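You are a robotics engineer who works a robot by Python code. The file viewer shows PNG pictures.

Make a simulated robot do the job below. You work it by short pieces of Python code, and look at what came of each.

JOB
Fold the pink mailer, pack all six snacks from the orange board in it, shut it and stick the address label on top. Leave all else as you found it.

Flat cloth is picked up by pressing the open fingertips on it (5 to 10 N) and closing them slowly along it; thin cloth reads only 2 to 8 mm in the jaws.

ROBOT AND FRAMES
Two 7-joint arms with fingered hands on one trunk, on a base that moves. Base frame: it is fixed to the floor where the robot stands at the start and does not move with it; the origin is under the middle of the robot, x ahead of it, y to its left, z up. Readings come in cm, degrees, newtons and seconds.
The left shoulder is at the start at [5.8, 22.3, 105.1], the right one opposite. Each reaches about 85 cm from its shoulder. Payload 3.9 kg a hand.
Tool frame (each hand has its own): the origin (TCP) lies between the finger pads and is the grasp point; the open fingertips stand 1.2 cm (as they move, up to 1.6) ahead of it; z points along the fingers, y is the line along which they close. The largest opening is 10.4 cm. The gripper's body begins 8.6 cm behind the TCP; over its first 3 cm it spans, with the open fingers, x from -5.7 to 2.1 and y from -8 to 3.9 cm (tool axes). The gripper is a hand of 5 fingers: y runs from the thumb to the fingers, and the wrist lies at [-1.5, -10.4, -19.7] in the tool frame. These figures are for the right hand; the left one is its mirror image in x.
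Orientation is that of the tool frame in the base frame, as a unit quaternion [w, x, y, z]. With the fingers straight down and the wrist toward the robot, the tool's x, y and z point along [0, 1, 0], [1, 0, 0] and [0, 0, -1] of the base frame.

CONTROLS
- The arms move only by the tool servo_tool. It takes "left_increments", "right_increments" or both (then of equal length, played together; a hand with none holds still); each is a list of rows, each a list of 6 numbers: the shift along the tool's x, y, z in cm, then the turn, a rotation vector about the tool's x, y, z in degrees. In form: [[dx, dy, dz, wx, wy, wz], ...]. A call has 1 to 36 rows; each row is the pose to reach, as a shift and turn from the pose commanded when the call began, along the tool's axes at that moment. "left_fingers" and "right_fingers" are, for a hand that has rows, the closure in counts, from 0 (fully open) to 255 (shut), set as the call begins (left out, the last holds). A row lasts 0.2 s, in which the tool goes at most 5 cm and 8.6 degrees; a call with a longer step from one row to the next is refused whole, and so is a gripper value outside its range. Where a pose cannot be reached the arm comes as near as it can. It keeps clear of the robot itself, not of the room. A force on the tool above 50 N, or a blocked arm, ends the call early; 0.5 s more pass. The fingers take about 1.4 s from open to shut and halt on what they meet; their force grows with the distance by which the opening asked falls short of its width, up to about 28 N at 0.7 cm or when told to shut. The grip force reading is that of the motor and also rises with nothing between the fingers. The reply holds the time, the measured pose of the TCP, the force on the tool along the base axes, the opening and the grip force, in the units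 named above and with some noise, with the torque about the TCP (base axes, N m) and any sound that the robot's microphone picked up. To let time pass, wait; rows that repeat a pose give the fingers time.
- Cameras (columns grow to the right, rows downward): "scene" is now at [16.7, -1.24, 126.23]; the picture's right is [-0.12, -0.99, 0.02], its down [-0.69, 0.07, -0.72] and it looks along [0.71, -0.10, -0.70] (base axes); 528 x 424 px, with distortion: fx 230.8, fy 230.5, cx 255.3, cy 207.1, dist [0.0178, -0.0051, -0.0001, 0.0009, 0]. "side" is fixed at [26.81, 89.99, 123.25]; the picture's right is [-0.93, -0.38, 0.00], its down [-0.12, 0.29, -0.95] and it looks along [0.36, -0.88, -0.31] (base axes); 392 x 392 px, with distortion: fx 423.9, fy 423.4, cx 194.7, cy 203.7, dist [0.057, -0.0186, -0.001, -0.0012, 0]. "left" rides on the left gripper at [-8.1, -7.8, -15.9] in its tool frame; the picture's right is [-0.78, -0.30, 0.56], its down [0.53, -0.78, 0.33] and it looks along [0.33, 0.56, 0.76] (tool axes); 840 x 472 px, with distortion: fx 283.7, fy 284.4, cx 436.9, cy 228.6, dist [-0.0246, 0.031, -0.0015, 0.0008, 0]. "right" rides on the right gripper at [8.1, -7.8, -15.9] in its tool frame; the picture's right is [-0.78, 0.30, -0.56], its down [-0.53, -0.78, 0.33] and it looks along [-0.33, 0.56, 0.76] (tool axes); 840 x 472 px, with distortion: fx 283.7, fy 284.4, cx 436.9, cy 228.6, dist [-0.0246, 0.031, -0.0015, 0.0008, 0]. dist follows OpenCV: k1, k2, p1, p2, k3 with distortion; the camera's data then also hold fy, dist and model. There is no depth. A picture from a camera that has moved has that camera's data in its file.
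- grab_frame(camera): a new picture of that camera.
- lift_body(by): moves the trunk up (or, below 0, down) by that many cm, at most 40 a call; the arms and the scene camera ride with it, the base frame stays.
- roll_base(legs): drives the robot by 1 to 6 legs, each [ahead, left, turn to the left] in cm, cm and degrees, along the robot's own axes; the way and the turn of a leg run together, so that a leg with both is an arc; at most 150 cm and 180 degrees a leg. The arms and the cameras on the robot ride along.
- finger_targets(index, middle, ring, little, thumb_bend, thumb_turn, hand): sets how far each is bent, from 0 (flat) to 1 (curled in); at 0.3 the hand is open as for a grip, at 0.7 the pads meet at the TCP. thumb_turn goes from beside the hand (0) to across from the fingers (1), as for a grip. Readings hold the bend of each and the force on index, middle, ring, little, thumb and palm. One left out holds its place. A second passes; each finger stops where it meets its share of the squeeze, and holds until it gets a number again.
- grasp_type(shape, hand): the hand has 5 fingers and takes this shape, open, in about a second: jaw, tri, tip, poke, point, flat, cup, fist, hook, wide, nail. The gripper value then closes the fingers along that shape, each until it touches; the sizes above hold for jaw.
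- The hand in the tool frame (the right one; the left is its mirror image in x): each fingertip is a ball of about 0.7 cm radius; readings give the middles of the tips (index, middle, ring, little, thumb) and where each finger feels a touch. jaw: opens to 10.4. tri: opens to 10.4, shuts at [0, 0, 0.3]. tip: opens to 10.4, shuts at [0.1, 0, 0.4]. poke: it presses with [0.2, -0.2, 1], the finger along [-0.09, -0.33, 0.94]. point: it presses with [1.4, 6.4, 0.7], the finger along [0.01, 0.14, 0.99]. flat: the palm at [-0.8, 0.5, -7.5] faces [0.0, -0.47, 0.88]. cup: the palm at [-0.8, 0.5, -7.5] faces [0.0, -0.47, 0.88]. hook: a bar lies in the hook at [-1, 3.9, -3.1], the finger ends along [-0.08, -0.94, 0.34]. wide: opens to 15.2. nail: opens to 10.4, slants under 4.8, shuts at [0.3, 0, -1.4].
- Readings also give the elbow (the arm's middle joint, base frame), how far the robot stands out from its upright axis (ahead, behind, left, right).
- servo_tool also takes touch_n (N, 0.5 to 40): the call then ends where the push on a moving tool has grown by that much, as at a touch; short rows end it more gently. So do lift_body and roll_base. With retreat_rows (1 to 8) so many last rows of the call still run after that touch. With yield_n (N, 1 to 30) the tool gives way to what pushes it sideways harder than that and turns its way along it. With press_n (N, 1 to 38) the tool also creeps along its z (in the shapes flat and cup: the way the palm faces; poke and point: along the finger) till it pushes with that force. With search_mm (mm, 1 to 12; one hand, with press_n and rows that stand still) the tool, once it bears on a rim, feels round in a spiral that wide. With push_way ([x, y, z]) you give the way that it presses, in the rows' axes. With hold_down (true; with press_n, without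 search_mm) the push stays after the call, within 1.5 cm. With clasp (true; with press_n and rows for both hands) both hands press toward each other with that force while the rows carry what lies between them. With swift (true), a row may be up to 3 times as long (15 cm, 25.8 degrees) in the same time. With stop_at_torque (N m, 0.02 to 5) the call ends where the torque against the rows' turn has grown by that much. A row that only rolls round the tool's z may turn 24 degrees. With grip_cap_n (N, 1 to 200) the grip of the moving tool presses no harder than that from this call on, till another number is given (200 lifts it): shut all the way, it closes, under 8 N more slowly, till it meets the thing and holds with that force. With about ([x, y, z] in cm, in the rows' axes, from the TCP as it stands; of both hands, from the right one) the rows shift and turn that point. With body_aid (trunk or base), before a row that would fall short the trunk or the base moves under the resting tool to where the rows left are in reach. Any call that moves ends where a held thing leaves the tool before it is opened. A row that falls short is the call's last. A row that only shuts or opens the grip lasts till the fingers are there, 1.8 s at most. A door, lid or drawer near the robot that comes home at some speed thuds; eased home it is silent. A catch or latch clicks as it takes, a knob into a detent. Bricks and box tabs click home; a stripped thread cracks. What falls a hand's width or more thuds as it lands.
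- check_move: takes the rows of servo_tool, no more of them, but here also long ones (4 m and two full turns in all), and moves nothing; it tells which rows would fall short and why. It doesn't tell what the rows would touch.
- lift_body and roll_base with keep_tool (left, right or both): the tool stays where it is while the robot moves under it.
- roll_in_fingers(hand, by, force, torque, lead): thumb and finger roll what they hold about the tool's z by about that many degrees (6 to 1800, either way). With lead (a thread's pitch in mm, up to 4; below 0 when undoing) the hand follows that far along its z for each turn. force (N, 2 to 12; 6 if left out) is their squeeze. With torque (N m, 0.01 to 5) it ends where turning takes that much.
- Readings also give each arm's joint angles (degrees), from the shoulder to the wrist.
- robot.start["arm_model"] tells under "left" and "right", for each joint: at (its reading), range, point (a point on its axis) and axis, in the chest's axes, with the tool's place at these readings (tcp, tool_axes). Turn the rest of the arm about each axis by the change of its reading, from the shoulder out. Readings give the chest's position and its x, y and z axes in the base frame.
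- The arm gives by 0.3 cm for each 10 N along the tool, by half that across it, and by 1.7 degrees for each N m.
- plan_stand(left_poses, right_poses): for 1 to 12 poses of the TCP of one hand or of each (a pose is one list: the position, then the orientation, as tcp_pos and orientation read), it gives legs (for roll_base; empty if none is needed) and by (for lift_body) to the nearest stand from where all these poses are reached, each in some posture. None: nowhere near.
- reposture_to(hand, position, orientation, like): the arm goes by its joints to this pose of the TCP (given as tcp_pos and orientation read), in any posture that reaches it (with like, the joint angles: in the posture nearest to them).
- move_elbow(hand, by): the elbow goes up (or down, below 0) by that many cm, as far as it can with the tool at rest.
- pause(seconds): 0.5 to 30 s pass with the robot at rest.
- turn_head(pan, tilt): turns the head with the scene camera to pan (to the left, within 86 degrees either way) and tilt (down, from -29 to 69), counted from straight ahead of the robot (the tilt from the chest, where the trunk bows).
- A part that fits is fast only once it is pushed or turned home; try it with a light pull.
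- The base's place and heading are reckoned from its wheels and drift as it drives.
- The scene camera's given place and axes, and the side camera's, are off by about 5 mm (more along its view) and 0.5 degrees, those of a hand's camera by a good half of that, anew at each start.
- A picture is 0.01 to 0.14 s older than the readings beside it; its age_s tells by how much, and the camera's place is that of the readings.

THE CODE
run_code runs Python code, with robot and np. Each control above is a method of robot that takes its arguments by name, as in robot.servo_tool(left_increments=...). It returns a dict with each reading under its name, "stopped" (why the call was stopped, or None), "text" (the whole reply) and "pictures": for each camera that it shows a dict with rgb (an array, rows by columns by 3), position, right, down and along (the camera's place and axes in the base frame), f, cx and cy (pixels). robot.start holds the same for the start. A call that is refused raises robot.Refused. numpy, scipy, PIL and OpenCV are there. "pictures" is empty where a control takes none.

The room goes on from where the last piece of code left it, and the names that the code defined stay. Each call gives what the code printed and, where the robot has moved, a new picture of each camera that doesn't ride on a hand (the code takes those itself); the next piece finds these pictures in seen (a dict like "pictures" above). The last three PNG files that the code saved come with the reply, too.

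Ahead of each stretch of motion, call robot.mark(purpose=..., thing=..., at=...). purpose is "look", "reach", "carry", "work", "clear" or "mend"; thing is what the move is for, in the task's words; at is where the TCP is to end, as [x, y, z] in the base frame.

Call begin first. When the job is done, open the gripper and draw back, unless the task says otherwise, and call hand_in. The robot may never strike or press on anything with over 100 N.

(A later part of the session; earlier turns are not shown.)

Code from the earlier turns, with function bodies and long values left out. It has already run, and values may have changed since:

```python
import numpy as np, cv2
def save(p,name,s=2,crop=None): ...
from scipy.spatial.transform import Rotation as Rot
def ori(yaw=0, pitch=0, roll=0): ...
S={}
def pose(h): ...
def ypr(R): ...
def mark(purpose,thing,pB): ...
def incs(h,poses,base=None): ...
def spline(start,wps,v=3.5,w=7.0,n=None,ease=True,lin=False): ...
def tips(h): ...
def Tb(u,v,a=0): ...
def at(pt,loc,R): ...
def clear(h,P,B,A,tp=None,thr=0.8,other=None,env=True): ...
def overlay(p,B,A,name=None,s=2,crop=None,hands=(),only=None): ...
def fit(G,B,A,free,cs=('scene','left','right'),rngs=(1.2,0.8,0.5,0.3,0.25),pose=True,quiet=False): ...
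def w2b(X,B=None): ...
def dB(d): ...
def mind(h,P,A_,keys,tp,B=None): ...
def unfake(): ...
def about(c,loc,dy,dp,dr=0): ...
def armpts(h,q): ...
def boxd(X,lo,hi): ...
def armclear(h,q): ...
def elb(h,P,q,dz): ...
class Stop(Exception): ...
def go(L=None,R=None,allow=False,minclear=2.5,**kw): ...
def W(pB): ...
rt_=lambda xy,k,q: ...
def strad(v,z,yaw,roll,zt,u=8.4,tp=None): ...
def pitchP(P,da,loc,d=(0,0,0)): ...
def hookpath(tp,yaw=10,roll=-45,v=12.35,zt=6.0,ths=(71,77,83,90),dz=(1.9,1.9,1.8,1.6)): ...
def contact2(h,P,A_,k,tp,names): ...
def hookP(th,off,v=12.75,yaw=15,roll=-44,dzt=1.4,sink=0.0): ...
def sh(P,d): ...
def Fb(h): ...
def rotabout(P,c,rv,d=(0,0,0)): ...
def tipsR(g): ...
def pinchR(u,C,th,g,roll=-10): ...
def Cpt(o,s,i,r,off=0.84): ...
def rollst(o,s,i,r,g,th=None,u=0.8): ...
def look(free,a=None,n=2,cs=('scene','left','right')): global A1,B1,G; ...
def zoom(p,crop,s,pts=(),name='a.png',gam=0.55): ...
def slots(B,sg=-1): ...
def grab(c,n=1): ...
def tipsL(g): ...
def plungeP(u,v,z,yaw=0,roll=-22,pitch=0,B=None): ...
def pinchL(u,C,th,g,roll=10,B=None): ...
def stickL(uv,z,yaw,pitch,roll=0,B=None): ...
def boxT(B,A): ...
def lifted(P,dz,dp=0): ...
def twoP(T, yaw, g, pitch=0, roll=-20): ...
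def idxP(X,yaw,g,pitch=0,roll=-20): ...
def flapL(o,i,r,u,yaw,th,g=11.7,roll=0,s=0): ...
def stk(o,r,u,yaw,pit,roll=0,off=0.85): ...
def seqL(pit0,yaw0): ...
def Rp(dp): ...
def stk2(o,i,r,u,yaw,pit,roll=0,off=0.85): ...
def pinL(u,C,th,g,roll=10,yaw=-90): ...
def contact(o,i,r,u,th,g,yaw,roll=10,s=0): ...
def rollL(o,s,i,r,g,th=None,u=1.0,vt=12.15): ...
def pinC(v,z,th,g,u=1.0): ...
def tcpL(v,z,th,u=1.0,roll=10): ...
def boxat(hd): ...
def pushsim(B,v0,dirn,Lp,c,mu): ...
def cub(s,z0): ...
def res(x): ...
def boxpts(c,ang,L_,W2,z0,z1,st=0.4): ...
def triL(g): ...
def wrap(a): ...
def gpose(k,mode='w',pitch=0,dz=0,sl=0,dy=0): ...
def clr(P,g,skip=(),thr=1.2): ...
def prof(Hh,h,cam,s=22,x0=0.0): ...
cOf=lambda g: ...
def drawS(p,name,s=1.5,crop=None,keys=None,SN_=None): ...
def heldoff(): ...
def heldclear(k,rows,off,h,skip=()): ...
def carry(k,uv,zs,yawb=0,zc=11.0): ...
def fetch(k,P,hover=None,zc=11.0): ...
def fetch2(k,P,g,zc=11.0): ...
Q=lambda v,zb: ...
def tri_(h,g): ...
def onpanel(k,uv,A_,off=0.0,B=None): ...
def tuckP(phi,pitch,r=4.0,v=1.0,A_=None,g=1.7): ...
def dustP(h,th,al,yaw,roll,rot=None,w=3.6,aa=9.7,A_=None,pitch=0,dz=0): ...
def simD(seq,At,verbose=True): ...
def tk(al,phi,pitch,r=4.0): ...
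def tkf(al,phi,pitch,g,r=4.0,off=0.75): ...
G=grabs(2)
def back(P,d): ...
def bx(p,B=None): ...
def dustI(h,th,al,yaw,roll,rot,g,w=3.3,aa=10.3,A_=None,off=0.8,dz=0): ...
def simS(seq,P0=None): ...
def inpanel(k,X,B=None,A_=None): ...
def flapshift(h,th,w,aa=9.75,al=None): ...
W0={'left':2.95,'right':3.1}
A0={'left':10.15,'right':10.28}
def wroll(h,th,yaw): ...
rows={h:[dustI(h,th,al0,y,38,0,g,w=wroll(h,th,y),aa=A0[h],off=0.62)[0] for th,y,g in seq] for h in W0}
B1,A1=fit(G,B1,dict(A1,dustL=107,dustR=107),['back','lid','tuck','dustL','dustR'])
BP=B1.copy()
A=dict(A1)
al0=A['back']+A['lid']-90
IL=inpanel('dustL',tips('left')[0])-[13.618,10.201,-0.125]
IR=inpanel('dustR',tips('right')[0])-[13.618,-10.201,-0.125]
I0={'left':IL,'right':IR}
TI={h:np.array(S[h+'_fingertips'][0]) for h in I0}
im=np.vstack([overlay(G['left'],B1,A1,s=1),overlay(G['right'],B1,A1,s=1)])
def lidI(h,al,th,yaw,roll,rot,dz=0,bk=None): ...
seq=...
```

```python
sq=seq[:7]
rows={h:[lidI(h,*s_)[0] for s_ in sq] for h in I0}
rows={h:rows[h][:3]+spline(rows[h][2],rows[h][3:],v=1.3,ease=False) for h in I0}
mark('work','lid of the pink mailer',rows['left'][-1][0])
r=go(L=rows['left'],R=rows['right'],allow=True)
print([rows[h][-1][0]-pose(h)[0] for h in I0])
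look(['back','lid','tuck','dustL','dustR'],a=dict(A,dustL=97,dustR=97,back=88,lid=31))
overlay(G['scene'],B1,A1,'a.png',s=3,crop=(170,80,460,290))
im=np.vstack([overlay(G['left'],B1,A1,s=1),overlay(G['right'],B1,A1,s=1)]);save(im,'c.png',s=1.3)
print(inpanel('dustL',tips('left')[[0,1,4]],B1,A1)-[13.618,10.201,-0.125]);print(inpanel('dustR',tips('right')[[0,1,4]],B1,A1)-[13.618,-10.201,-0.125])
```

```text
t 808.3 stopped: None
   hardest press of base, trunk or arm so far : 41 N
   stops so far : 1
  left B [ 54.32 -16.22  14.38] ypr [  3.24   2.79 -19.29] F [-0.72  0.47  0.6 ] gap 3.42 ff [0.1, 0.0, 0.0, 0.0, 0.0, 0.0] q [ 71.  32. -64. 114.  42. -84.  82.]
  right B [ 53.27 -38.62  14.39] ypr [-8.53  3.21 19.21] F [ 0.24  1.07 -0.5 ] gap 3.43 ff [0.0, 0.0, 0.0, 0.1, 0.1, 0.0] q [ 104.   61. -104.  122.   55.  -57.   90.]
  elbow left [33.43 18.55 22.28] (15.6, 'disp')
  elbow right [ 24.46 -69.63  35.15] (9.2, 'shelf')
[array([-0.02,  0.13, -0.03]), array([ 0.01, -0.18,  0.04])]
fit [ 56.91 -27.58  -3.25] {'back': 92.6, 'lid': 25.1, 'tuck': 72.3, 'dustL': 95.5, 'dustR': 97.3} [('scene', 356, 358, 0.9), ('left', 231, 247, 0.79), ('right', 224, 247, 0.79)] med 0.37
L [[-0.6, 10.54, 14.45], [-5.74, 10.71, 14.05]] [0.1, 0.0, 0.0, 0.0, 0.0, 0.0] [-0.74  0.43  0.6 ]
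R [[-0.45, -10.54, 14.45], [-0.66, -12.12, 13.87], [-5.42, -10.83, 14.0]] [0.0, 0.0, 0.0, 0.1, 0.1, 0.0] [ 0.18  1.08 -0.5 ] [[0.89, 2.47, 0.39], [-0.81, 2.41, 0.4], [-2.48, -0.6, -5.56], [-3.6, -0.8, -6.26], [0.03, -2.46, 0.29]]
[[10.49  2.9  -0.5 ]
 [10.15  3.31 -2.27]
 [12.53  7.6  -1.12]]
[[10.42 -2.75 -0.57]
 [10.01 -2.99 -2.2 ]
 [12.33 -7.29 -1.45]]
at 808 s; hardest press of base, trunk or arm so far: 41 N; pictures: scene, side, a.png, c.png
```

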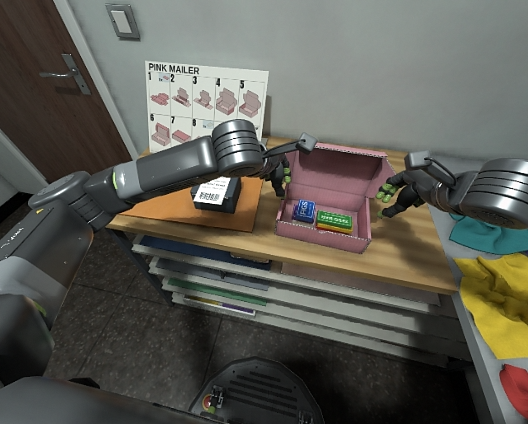

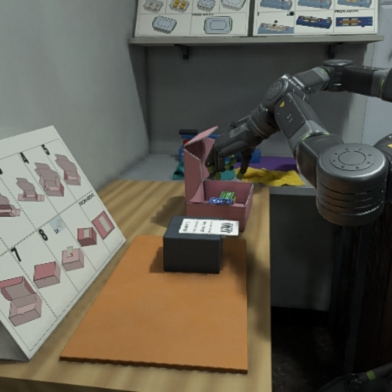

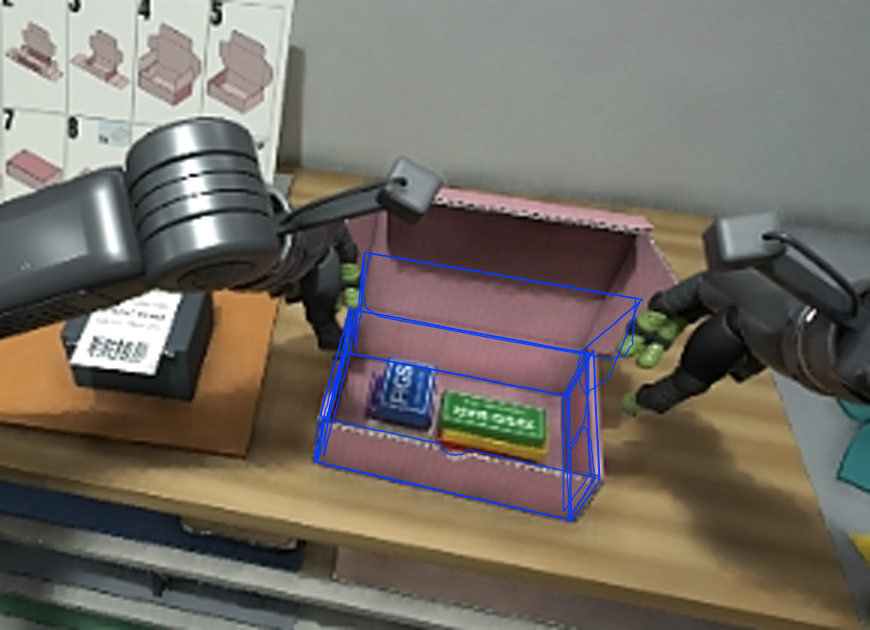

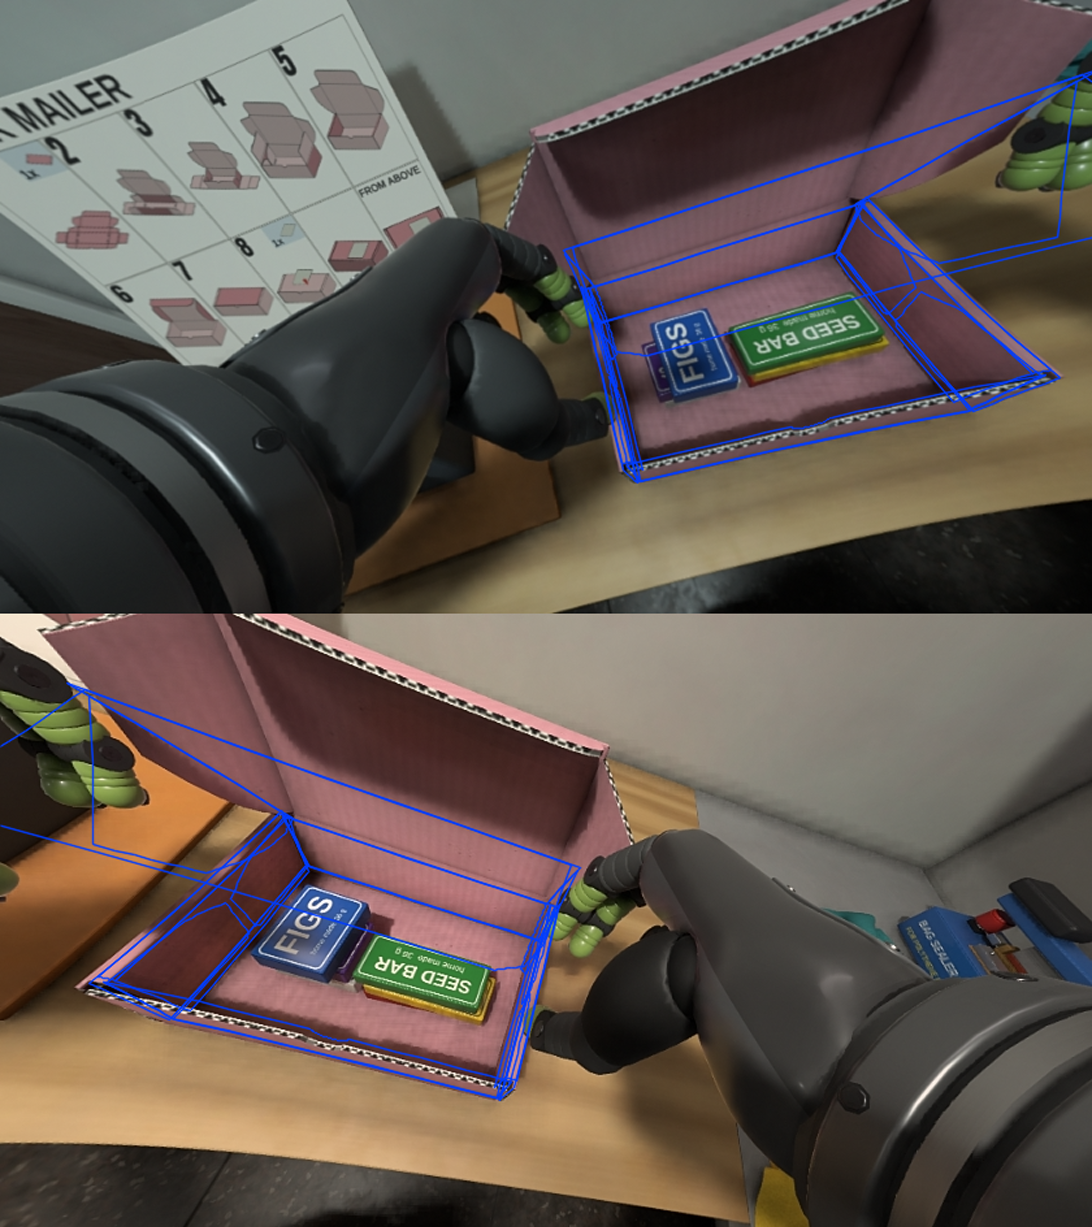

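```python
B1,A1=fit(G,BP,dict(A,dustL=62,dustR=62),['back','lid','tuck','dustL','dustR'])
BP=B1.copy();A=dict(A1);al0=A['back']+A['lid']-90;print(al0)
im=np.vstack([overlay(G['left'],B1,A1,s=1),overlay(G['right'],B1,A1,s=1)]);save(im,'c.png',s=1.3)
TT={h:np.array(S[h+'_fingertips']) for h in I0};print(TT)
def cgrip(h,al,th,gap=0.0,yaw=-20,roll=35,rot=None,aa=10.2,bk=None,dz=0,dv=0):
    # index ball 'gap' behind the lid's outer face, thumb ball on the flap's outer face (flap at th), thumb at height aa on the lid
    sg=1 if h=='left' else -1;a=dict(A,dustL=th,dustR=th)
    if bk is not None: a['back']=bk
    a['lid']=al+90-a['back'];T=boxT(BP,a)
    Rb=Rot.from_euler('z',BP[2],degrees=True).as_matrix();Rl=Rot.from_euler('y',-(al if rot is None else rot),degrees=True).as_matrix()
    R=Rb@Rl@ori(sg*yaw,0,-sg*roll);Ld=T['lid'];F=T['dustL' if sg>0 else 'dustR']
    M=np.array([Ld[:3,2],F[:3,2],Ld[:3,0]])
    b=np.array([Ld[:3,2]@(Ld[:3,3]-R@TT[h][0])-0.125-0.78-gap,F[:3,2]@(F[:3,3]-R@TT[h][4])-0.125-0.76,Ld[:3,0]@(Ld[:3,3]-R@TT[h][4])+13.618+aa])
    return (np.linalg.solve(M,b)+dB([0,sg*dv,dz]),R),a
for st_ in [(al0,62,0.5),(al0,100,0.3),(al0,100,0)]:
    P,a=cgrip('left',*st_);X=P[0]+TT['left']@P[1].T;print(w2b(P[0]),inpanel('lid',X[[0,1]],A_=a)-[13.618,0,-0.125],inpanel('dustL',X[4],A_=a)-[13.618,10.201,-0.125])
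simS([(cgrip,s_,k_,4.9) for s_,k_ in [((al0,60,0.6),dict(dv=1.0,dz=0.6)),((al0,80,0.5),{}),((al0,100,0.2),{}),((10,100,0),dict(bk=88)),((25,100,0),dict(bk=89)),((40,100,0),dict(bk=89)),((55,100,0),dict(bk=89)),((55,100,0),dict(bk=89,rot=35))]])
```

```text
fit [ 56.84 -27.53  -2.64] {'back': 86.6, 'lid': 0.8, 'tuck': 71.3, 'dustL': 57.4, 'dustR': 58.7} [('scene', 331, 331, 0.94), ('left', 344, 366, 0.85), ('right', 369, 373, 0.88)] med 0.27
-2.6000000000000085
{'left': array([[-0.92,  2.52,  0.37],
       [ 0.92,  2.37,  0.32],
       [ 2.55, -0.76, -5.64],
       [ 3.69, -0.78, -6.23],
       [-0.08, -2.57,  0.25]]), 'right': array([[ 0.89,  2.47,  0.39],
       [-0.81,  2.41,  0.4 ],
       [-2.48, -0.6 , -5.56],
       [-3.6 , -0.8 , -6.26],
       [ 0.03, -2.46,  0.29]])}
[ 7.4  12.18 16.9 ] [[10.58 10.41 -1.28]
 [ 9.57 11.9  -1.66]] [10.2   4.   -0.76]
[ 7.2   9.83 16.91] [[10.58  8.06 -1.08]
 [ 9.57  9.56 -1.46]] [10.2   3.21 -0.76]
[ 6.9   9.78 16.93] [[10.58  8.01 -0.78]
 [ 9.57  9.5  -1.16]] [10.2   3.52 -0.76]
(-2.6000000000000085, 60, 0.6) [ 7.5 13.3 17.5] [[75, 26, -55, 68, 87, -66, 22], 0.0, (11.5, 'poster'), [94, 50, -90, 72, 122, -53, 7], 0.0, (14.0, 'shelf')]
      {'dustL:thumb2': 0.67, 'dustL:index2': 0.93, 'lid:index2': 0.96}
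(-2.6000000000000085, 80, 0.5) [ 7.4 11.  16.9] [[75, 24, -56, 69, 85, -65, 25], 0.0, (11.5, 'poster'), [93, 48, -91, 73, 120, -51, 10], 0.0, (14.6, 'shelf')]
      {'dustL:thumb2': -0.23, 'lid:index2': 0.34, 'dustL:index2': 0.86, 'lid:middle2': 0.87, 'dustL:middle2': 0.94}
(-2.6000000000000085, 100, 0.2) [ 7.1  9.8 16.9] [[75, 23, -56, 70, 84, -64, 26], 0.0, (11.8, 'poster'), [93, 48, -91, 75, 119, -50, 13], 0.0, (14.7, 'shelf')]
      {'dustL:thumb2': -0.27, 'lid:index2': 0.06, 'lid:middle2': 0.55, 'dustL:middle2': 0.93}
(10, 100, 0) [ 4.5  9.8 16.5] [[69, 31, -57, 88, 74, -54, 32], 0.0, (13.1, 'disp'), [92, 57, -92, 92, 108, -35, 16], 0.0, (12.2, 'shelf')]
      {'dustL:thumb2': -0.25, 'lid:index2': -0.13, 'lid:middle2': 0.35, 'dustL:middle2': 0.79}
(25, 100, 0) [ 1.9  9.8 15.4] [[61, 37, -57, 103, 57, -42, 38], 0.0, (12.0, 'disp'), [90, 65, -96, 106, 86, -17, 27], 0.0, (10.9, 'shelf')]
      {'dustL:thumb2': -0.25, 'lid:index2': -0.13, 'lid:middle2': 0.35, 'dustL:middle2': 0.79}
(40, 100, 0) [-0.2  9.8 13.7] [[49, 39, -54, 111, 35, -32, 41], 0.0, (9.2, 'disp'), [62, 69, -73, 114, 35, -10, 57], 0.0, (14.4, 'shelf')]
      {'dustL:thumb2': -0.25, 'lid:index2': -0.13, 'lid:middle2': 0.35, 'dustL:middle2': 0.79}
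(55, 100, 0) [-1.8  9.8 11.6] [[34, 37, -47, 113, 14, -19, 39], 0.0, (6.4, 'disp'), [22, 61, -37, 116, 4, -4, 61], 0.0, (7.3, 'grey')]
      {'dustL:thumb2': -0.25, 'lid:index2': -0.13, 'lid:middle2': 0.35, 'dustL:middle2': 0.79}
(55, 100, 0) [-1.1  9.8 11.1] [[49, 40, -57, 111, 37, -32, 43], 0.0, (8.0, 'disp'), [66, 69, -81, 114, 34, -10, 61], 0.0, (13.8, 'shelf')]
      {'dustL:thumb2': -0.23, 'lid:index2': -0.17, 'lid:middle2': -0.06, 'dustL:middle2': 0.46}
at 808 s; hardest press of base, trunk or arm so far: 41 N; pictures: c.png
```

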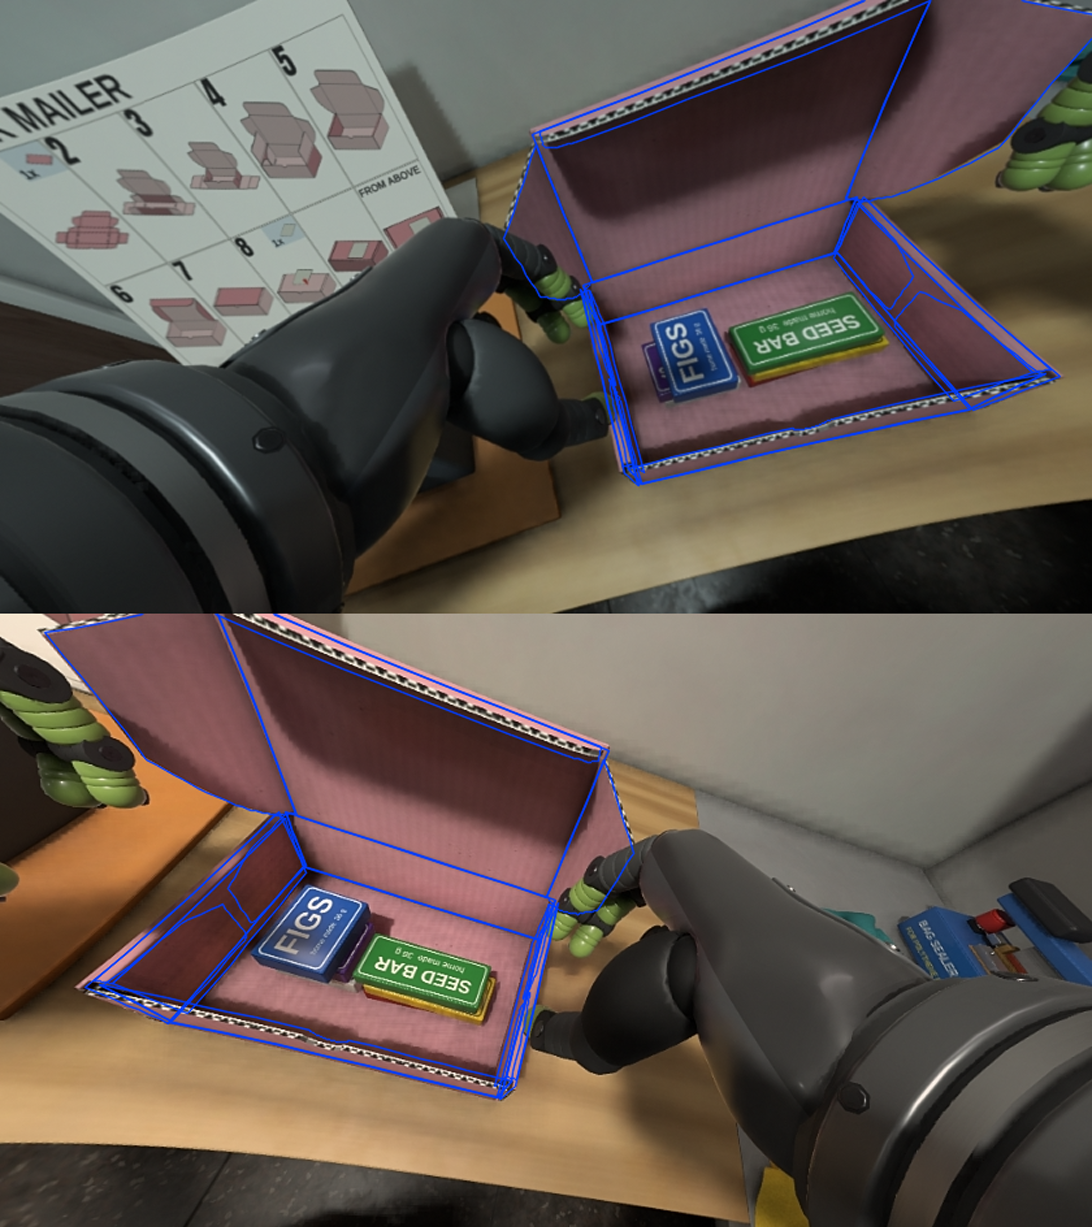

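```python
def appr(h):
    sg=1 if h=='left' else -1
    w=[(bx([-0.8,sg*14.6,16.4]),ori(BP[2]+sg*1,2,-sg*24)),(bx([3.0,sg*16.4,18.4]),ori(BP[2]-sg*9,0,-sg*30)),(bx([6.9,sg*15.4,18.2]),ori(BP[2]-sg*18,-2,-sg*35)),
       cgrip(h,al0,60,0.6,dv=1.0,dz=0.5)[0]]
    r1=spline(pose(h),w,n=8)
    return r1[:-1]+[w[-1]]
rows={h:appr(h) for h in I0}
for h in I0:
    for P in rows[h]: print(h,w2b(P[0]).round(1),ypr(P[1]).round(),clear(h,P,BP,A,tp=TT[h],thr=1.5))
```

```text
left [-2.5 12.3 15. ] [  2.   3. -21.] {'dustL:index1': 0.9, 'dustL:middle1': 1.04, 'dustL:index2': 1.05, 'dustL:middle2': 1.19}
left [-1.2 14.3 16.1] [ -1.   2. -23.] {'dustL:index2': 0.56, 'dustL:index1': 1.16}
left [ 0.4 15.5 17.3] [ -5.   1. -26.] {'dustL:index2': 0.32}
left [ 2.1 16.2 18.2] [ -9.   0. -29.] {'dustL:index2': 1.11}
left [ 3.9 16.4 18.4] [-14.  -1. -31.] {}
left [ 6.  15.9 18.3] [-18.  -1. -33.] {}
left [ 7.3 14.5 17.9] [-21.  -3. -35.] {'dustL:thumb2': 1.34}
left [ 7.5 13.3 17.4] [-21.  -3. -36.] {'dustL:thumb2': 0.45, 'dustL:index2': 1.0, 'lid:index2': 1.02}
right [ -2.5 -12.3  15. ] [-7.  3. 20.] {'dustR:index1': 0.86, 'dustR:index2': 1.01, 'dustR:middle1': 1.11, 'dustR:middle2': 1.26}
right [ -1.1 -14.3  16.2] [-4.  2. 23.] {'dustR:index2': 0.61, 'dustR:index1': 1.25}
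right [  0.5 -15.5  17.3] [-0.  1. 26.] {'dustR:index2': 0.48}
right [  2.1 -16.3  18.2] [ 4.  0. 29.] {'dustR:index2': 1.3}
right [  4.  -16.3  18.4] [ 8. -1. 31.] {}
right [  6.  -15.8  18.3] [13. -2. 34.] {}
right [  7.3 -14.5  17.9] [15. -3. 35.] {'dustR:thumb2': 1.49}
right [  7.5 -13.2  17.5] [16. -3. 36.] {'dustR:thumb2': 0.56, 'dustR:index2': 0.97, 'lid:index2': 1.0}
at 808 s; hardest press of base, trunk or arm so far: 41 N; pictures: none, as the robot has not moved
```

```python
def appr(h):
    sg=1 if h=='left' else -1
    w=[(bx([-1.5,sg*15.0,16.3]),ori(BP[2]+sg*1,2,-sg*24)),(bx([2.5,sg*17.0,18.4]),ori(BP[2]-sg*9,0,-sg*30)),(bx([6.9,sg*15.6,18.2]),ori(BP[2]-sg*18,-2,-sg*35)),
       cgrip(h,al0,60,0.6,dv=1.0,dz=0.5)[0]]
    return spline(pose(h),w,n=8)+[cgrip(h,al0,th,gp,dz=dz)[0] for th,gp,dz in [(62,0.6,0.3),(75,0.55,0.15),(87,0.45,0.05),(96,0.35,0),(101,0.25,0)]]
rows={h:appr(h) for h in I0}
print([min(mind(h,P,A,['dustL','dustR','lid','tuck'],TT[h])[0] for P in rows[h][:7]) for h in I0])
mark('mend','dust flaps and lid of the pink mailer',rows['left'][-1][0])
r=go(L=rows['left'],R=rows['right'],allow=True)
print([rows[h][-1][0]-pose(h)[0] for h in I0])
look(['back','lid','tuck','dustL','dustR'],a=dict(A,dustL=100,dustR=100))
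overlay(G['scene'],B1,A1,'a.png',s=3,crop=(170,80,460,290))
im=np.vstack([overlay(G['left'],B1,A1,s=1),overlay(G['right'],B1,A1,s=1)]);save(im,'c.png',s=1.3)
def where():
    for h,k_,sg in (('left','dustL',1),('right','dustR',-1)): print(h,'fingers on lid',(inpanel('lid',tips(h)[[0,1]],B1,A1)-[13.618,0,-0.125]).round(2).tolist(),'thumb on flap',inpanel(k_,tips(h)[4],B1,A1)-[13.618,sg*10.201,-0.125])
where()
```

```text
[np.float64(1.1001622753307374), np.float64(1.1470485443885883)]
t 811.4 stopped: None
   left_touch : [None, None, None, None, [-0.46, -2.44, 0.64]]
   right_touch : [None, None, None, None, [0.46, -2.34, 0.65]]
   hardest press of base, trunk or arm so far : 41 N
   stops so far : 1
  left B [ 64.43 -17.96  17.05] ypr [-21.65  -2.42 -35.64] F [ 0.03  2.45 -1.6 ] gap 3.64 ff [0.1, 0.0, 0.1, 0.0, 2.2, 0.1] q [ 75.  23. -56.  70.  84. -64.  26.]
  right B [ 63.57 -37.73  16.95] ypr [15.46 -3.17 35.84] F [ 0.37 -2.03  0.2 ] gap 3.7 ff [0.0, 0.0, 0.1, 0.1, 2.3, 0.0] q [ 95.  48. -94.  76. 120. -48.  12.]
  elbow left [35.81 13.98 23.58] (12.0, 'poster')
  elbow right [ 30.05 -64.96  33.41] (14.3, 'shelf')
[array([-0.  , -0.14, -0.14]), array([0.  , 0.07, 0.02])]
fit [ 56.72 -27.64  -2.91] {'back': 86.9, 'lid': 2.1, 'tuck': 70.9, 'dustL': 100.3, 'dustR': 100.1} [('scene', 421, 421, 0.99), ('left', 285, 288, 0.9), ('right', 289, 292, 0.92)] med 0.27
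L [[9.25, 8.28, 17.2], [4.79, 10.96, 16.95]] [0.1, 0.0, 0.1, 0.0, 2.2, 0.1] [-0.08  2.45 -1.6 ]
R [[9.35, -7.99, 17.04], [9.73, -9.31, 16.04], [4.9, -10.64, 16.85]] [0.0, 0.0, 0.1, 0.1, 2.3, 0.0] [ 0.46 -2.01  0.2 ] [[0.89, 2.47, 0.39], [-0.81, 2.41, 0.4], [-2.48, -0.6, -5.56], [-3.6, -0.8, -6.26], [-0.13, -2.61, 0.18]]
left fingers on lid [[10.7, 8.28, -1.41], [9.68, 9.77, -1.78]] thumb on flap [10.37  2.73 -1.15]
right fingers on lid [[10.55, -7.99, -1.51], [9.55, -9.31, -1.91]] thumb on flap [10.27 -2.69 -0.8 ]
at 812 s; hardest press of base, trunk or arm so far: 41 N; pictures: scene, side, a.png, c.png
```

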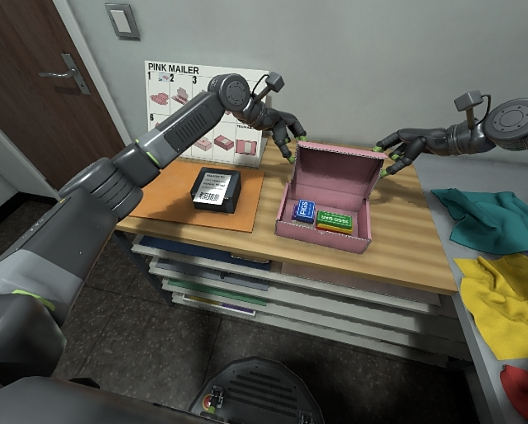

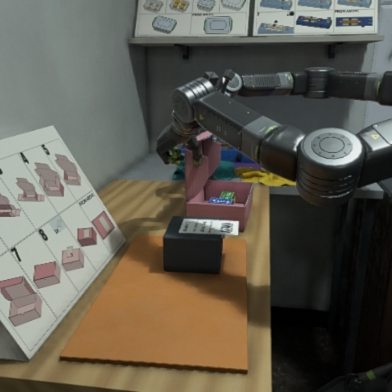

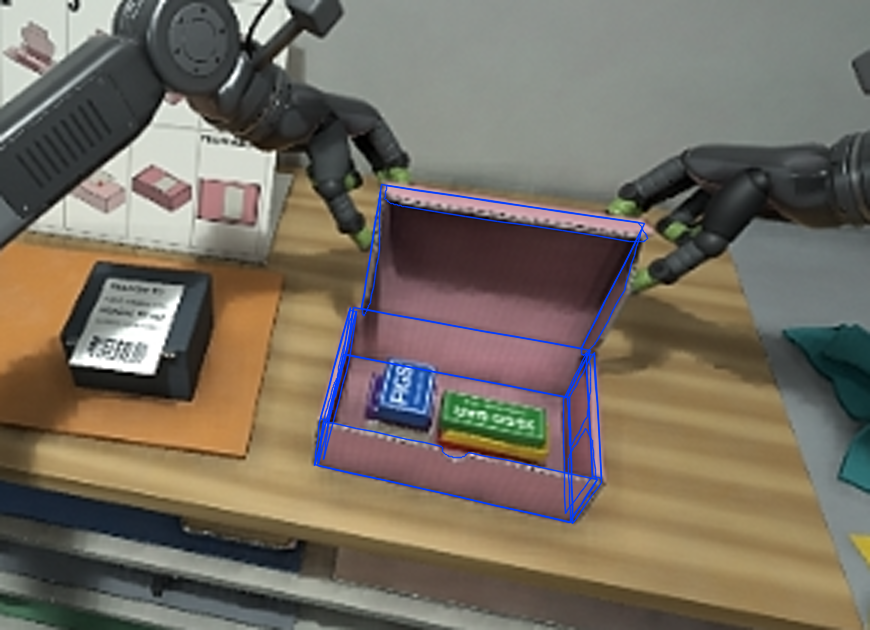

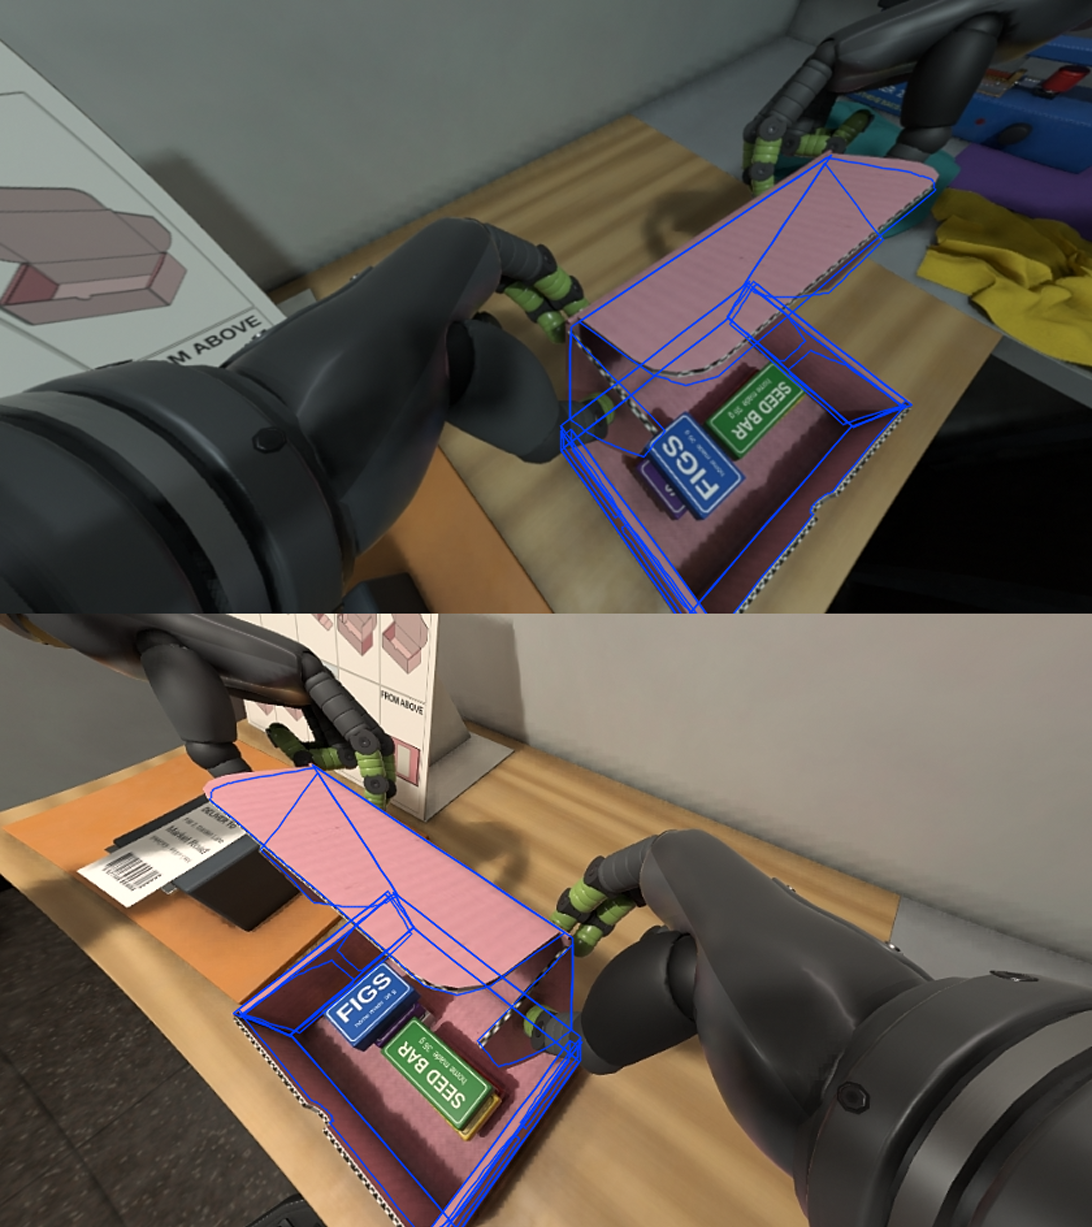

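```python
BP=B1.copy();A=dict(A1);al0=A['back']+A['lid']-90;TT={h:np.array(S[h+'_fingertips']) for h in I0}
OFF={}
for h,gp in (('left',0.63),('right',0.73)):
    P=cgrip(h,al0,100,gp,aa=10.3,rot=-2.6)[0];d=Tb(*BP)[:3,:3].T@(pose(h)[0]-P[0]);print(h,d);OFF[h]=dB([0,d[1],0])
def lidrows(h,sq):
    out=[]
    for al,gp,rot,bk,dz in sq:
        P=cgrip(h,al,100,gp,aa=10.3,rot=rot,bk=bk,dz=dz)[0];out.append((P[0]+OFF[h],P[1]))
    return out
sq=[(al0,0.2,-2,87,-0.1),(3,0,0,87.5,-0.2),(8,0,3,88.5,-0.25),(14,0,7,89,-0.3),(20,0,11,89,-0.3),(25,0,14,89,-0.3),(28,0,16,89,-0.3)]
rows={h:lidrows(h,sq) for h in I0}
mark('work','lid of the pink mailer',rows['left'][-1][0])
r=go(L=rows['left'],R=rows['right'],allow=True)
print([rows[h][-1][0]-pose(h)[0] for h in I0])
look(['back','lid','tuck','dustL','dustR'],a=dict(A,back=89,lid=28))
overlay(G['scene'],B1,A1,'a.png',s=3,crop=(170,80,460,290))
im=np.vstack([overlay(G['left'],B1,A1,s=1),overlay(G['right'],B1,A1,s=1)]);save(im,'c.png',s=1.3);where()
```

```text
left [0.01 0.38 0.09]
right [ 0.01 -0.03 -0.04]
t 813.8 stopped: None
   left_touch : [[-1.01, 2.15, 0.57], None, None, None, [-0.51, -2.32, 0.62]]
   right_touch : [[1.02, 1.92, 0.54], None, None, None, [0.5, -2.33, 0.61]]
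   hardest press of base, trunk or arm so far : 41 N
   stops so far : 1
  left B [ 58.7  -17.79  14.56] ypr [-32.02  17.44 -28.2 ] F [1.78 0.63 1.8 ] gap 3.61 ff [2.2, 0.0, 0.1, 0.1, 1.4, 0.1] q [ 63.  36. -57. 100.  65. -48.  37.]
  right B [ 57.83 -37.25  14.63] ypr [26.25 17.18 28.53] F [-0.39 -1.76  1.  ] gap 3.55 ff [0.8, 0.0, 0.0, 0.1, 1.3, 0.0] q [  95.   62. -101.  104.   98.  -22.   24.]
  elbow left [31.08 20.38 19.71] (12.2, 'disp')
  elbow right [ 23.67 -70.31  32.57] (10.5, 'shelf')
[array([ 0.12,  0.01, -0.04]), array([ 0.04, -0.06, -0.07])]
fit [ 56.46 -27.55  -3.43] {'back': 95.0, 'lid': 18.5, 'tuck': 71.2, 'dustL': 102.6, 'dustR': 102.2} [('scene', 378, 378, 0.98), ('left', 256, 266, 0.88), ('right', 259, 264, 0.93)] med 0.28
L [[3.67, 8.09, 15.33], [-0.7, 10.59, 13.58]] [2.2, 0.0, 0.1, 0.1, 1.4, 0.1] [1.74 0.72 1.8 ]
R [[3.79, -7.85, 15.37], [4.48, -9.16, 14.53], [-0.43, -10.33, 13.71]] [0.8, 0.0, 0.0, 0.1, 1.3, 0.0] [-0.3  -1.78  1.  ] [[0.89, 2.47, 0.39], [-0.81, 2.41, 0.4], [-2.48, -0.6, -5.56], [-3.6, -0.8, -6.26], [0.04, -2.63, 0.31]]
left fingers on lid [[9.26, 8.09, -0.69], [8.27, 9.62, -0.84]] thumb on flap [ 9.4   3.71 -1.11]
right fingers on lid [[9.25, -7.85, -0.81], [8.21, -9.16, -1.11]] thumb on flap [ 9.41 -3.49 -0.76]
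at 814 s; hardest press of base, trunk or arm so far: 41 N; pictures: scene, side, a.png, c.png
```

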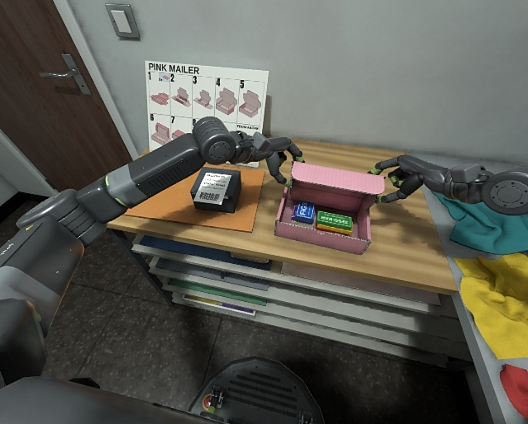

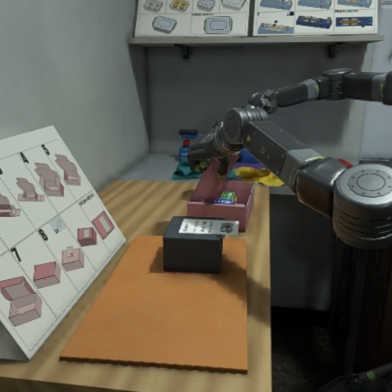

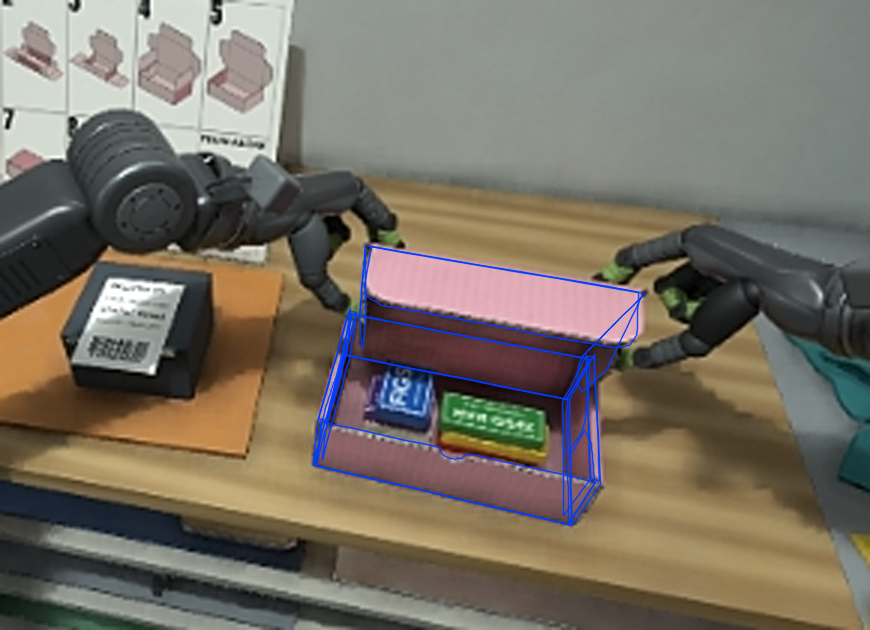

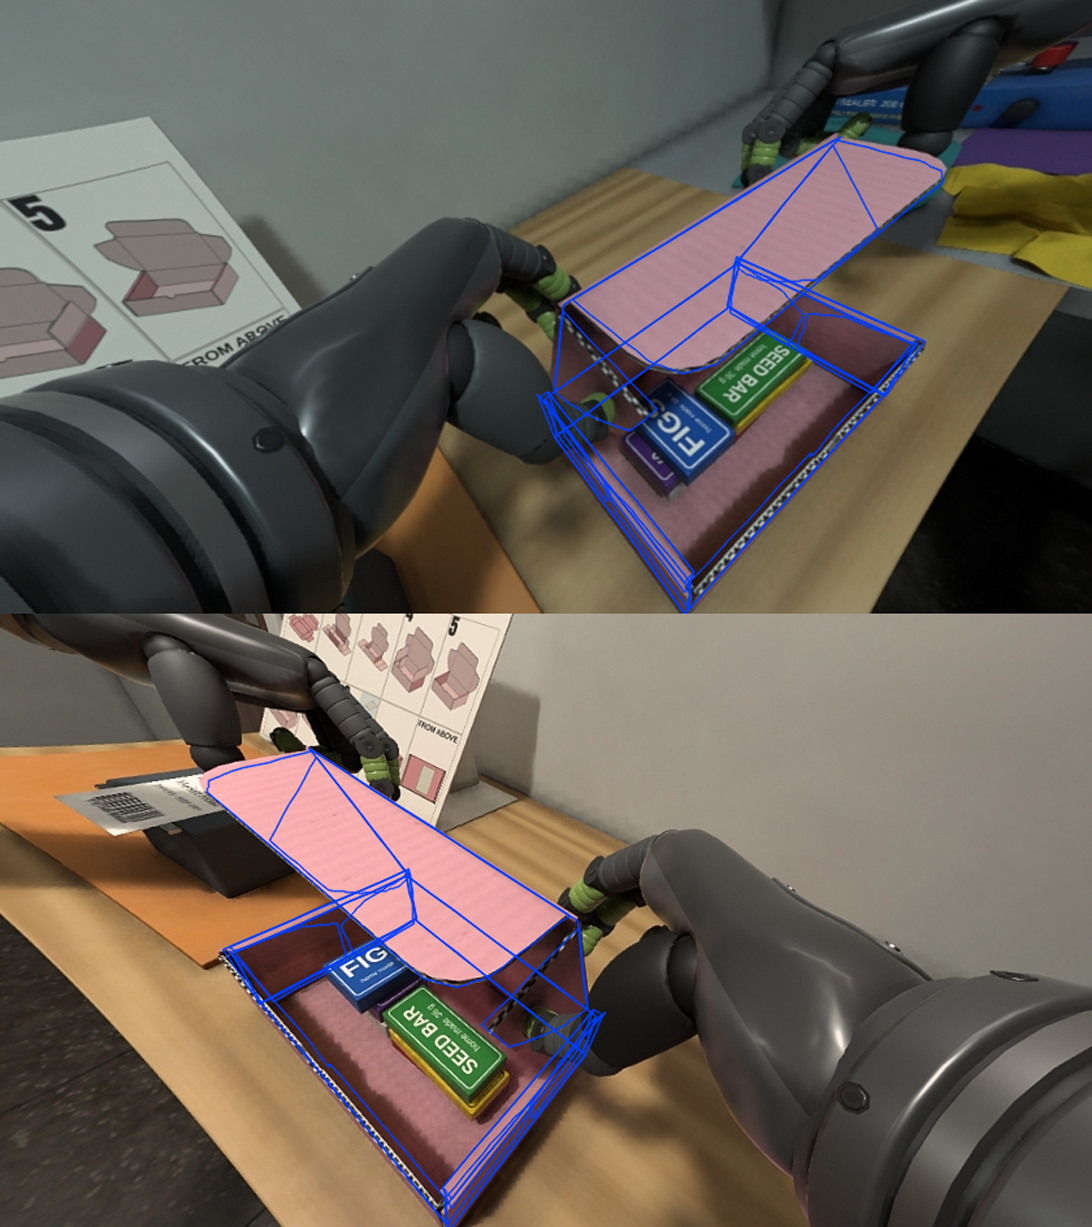

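```python
BP=B1.copy();A=dict(A1);al0=A['back']+A['lid']-90
for h,gp in (('left',-0.09),('right',0.03)):
    P=cgrip(h,al0,102,gp,aa=9.4,rot=16)[0];d=Tb(*BP)[:3,:3].T@(pose(h)[0]-P[0]);print(h,d);OFF[h]=dB([0,d[1],0])
def lidrows(h,sq):
    out=[]
    for al,gp,rot,bk,dz,aa in sq:
        P,a=cgrip(h,al,101,gp,aa=aa,rot=rot,bk=bk,dz=dz);out.append((P[0]+OFF[h],P[1]))
        if h=='left': print(al,w2b(out[-1][0]),clear(h,out[-1],BP,a,tp=TT[h],thr=1.3))
    return out
sq=[(27,0,18,95,-0.05,9.4),(33,0,21,94.5,-0.1,9.4),(39,0,24,94,-0.1,9.5),(45,0,27,93,-0.1,9.5),(51,0,30,92,-0.1,9.6),(55,0,32,91.5,-0.1,9.6)]
rows={h:lidrows(h,sq) for h in I0}
mark('work','lid of the pink mailer',rows['left'][-1][0])
r=go(L=rows['left'],R=rows['right'],allow=True)
print([rows[h][-1][0]-pose(h)[0] for h in I0])
look(['back','lid','tuck','dustL','dustR'],a=dict(A,back=92,lid=52))
overlay(G['scene'],B1,A1,'a.png',s=3,crop=(170,80,460,290))
im=np.vstack([overlay(G['left'],B1,A1,s=1),overlay(G['right'],B1,A1,s=1)]);save(im,'c.png',s=1.3);where()
```

```text
left [-0.14  0.45  0.04]
right [ 0.01 -0.15  0.01]
27 [ 1.42  9.95 14.15] {'lid:index2': -0.1, 'lid:middle2': 0.12, 'dustL:thumb2': 0.27, 'dustL:middle2': 0.43}
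33 [ 0.78  9.95 13.42] {'lid:index2': -0.11, 'lid:middle2': 0.03, 'dustL:thumb2': 0.27, 'dustL:middle2': 0.36}
39 [ 0.16  9.96 12.76] {'lid:index2': -0.14, 'lid:middle2': -0.03, 'dustL:middle2': 0.29, 'dustL:thumb2': 0.29}
45 [-0.25  9.97 11.97] {'lid:index2': -0.15, 'lid:middle2': -0.08, 'dustL:middle2': 0.24, 'dustL:thumb2': 0.28}
51 [-0.65  9.98 11.21] {'lid:middle2': -0.16, 'lid:index2': -0.13, 'dustL:middle2': 0.17, 'dustL:thumb2': 0.26}
55 [-0.83  9.99 10.63] {'lid:middle2': -0.19, 'lid:index2': -0.16, 'dustL:middle2': 0.15, 'dustL:thumb2': 0.26}
t 815.5 stopped: None
   left_touch : [[-0.87, 1.86, 0.73], None, None, None, [-0.53, -2.21, 0.62]]
   right_touch : [[0.93, 1.82, 0.73], [-0.8, 1.93, 0.71], None, None, [0.49, -2.2, 0.7]]
   hardest press of base, trunk or arm so far : 41 N
   stops so far : 1
  left B [ 56.15 -17.61  10.73] ypr [-38.36  31.29 -20.03] F [-0.1   0.94  1.6 ] gap 3.36 ff [2.2, 0.3, 0.0, 0.0, 1.6, 0.0] q [ 50.  40. -56. 110.  44. -34.  39.]
  right B [ 54.88 -37.05  10.72] ypr [31.51 31.9  19.89] F [-0.18 -0.37  2.4 ] gap 3.31 ff [1.4, 0.6, 0.0, 0.0, 2.0, 0.0] q [ 70.  69. -84. 114.  36. -12.  63.]
  elbow left [26.46 22.55 15.37] (8.2, 'disp')
  elbow right [ 19.59 -72.09  27.12] (13.4, 'shelf')
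[array([ 0.08,  0.09, -0.1 ]), array([ 0.19, -0.13, -0.03])]
fit [ 56.37 -27.46  -3.33] {'back': 93.5, 'lid': 50.7, 'tuck': 69.6, 'dustL': 99.7, 'dustR': 98.8} [('scene', 236, 236, 0.95), ('left', 222, 232, 0.91), ('right', 226, 231, 0.88)] med 0.27
L [[0.76, 8.2, 11.83], [-2.65, 10.59, 9.29]] [2.2, 0.3, 0.0, 0.0, 1.6, 0.0] [-0.16  0.94  1.6 ]
R [[0.56, -7.94, 11.88], [1.66, -9.36, 11.33], [-2.86, -10.38, 9.03]] [1.4, 0.6, 0.0, 0.0, 2.0, 0.0] [-0.16 -0.38  2.4 ] [[0.92, 2.35, 0.4], [-0.95, 2.47, 0.37], [-2.48, -0.6, -5.56], [-3.6, -0.8, -6.26], [-0.09, -2.63, 0.44]]
left fingers on lid [[7.99, 8.2, -0.65], [6.94, 9.54, -0.78]] thumb on flap [ 9.27  3.17 -0.81]
right fingers on lid [[8.18, -7.94, -0.58], [6.97, -9.36, -0.77]] thumb on flap [ 9.29 -3.54 -0.61]
at 816 s; hardest press of base, trunk or arm so far: 41 N; pictures: scene, side, a.png, c.png
```

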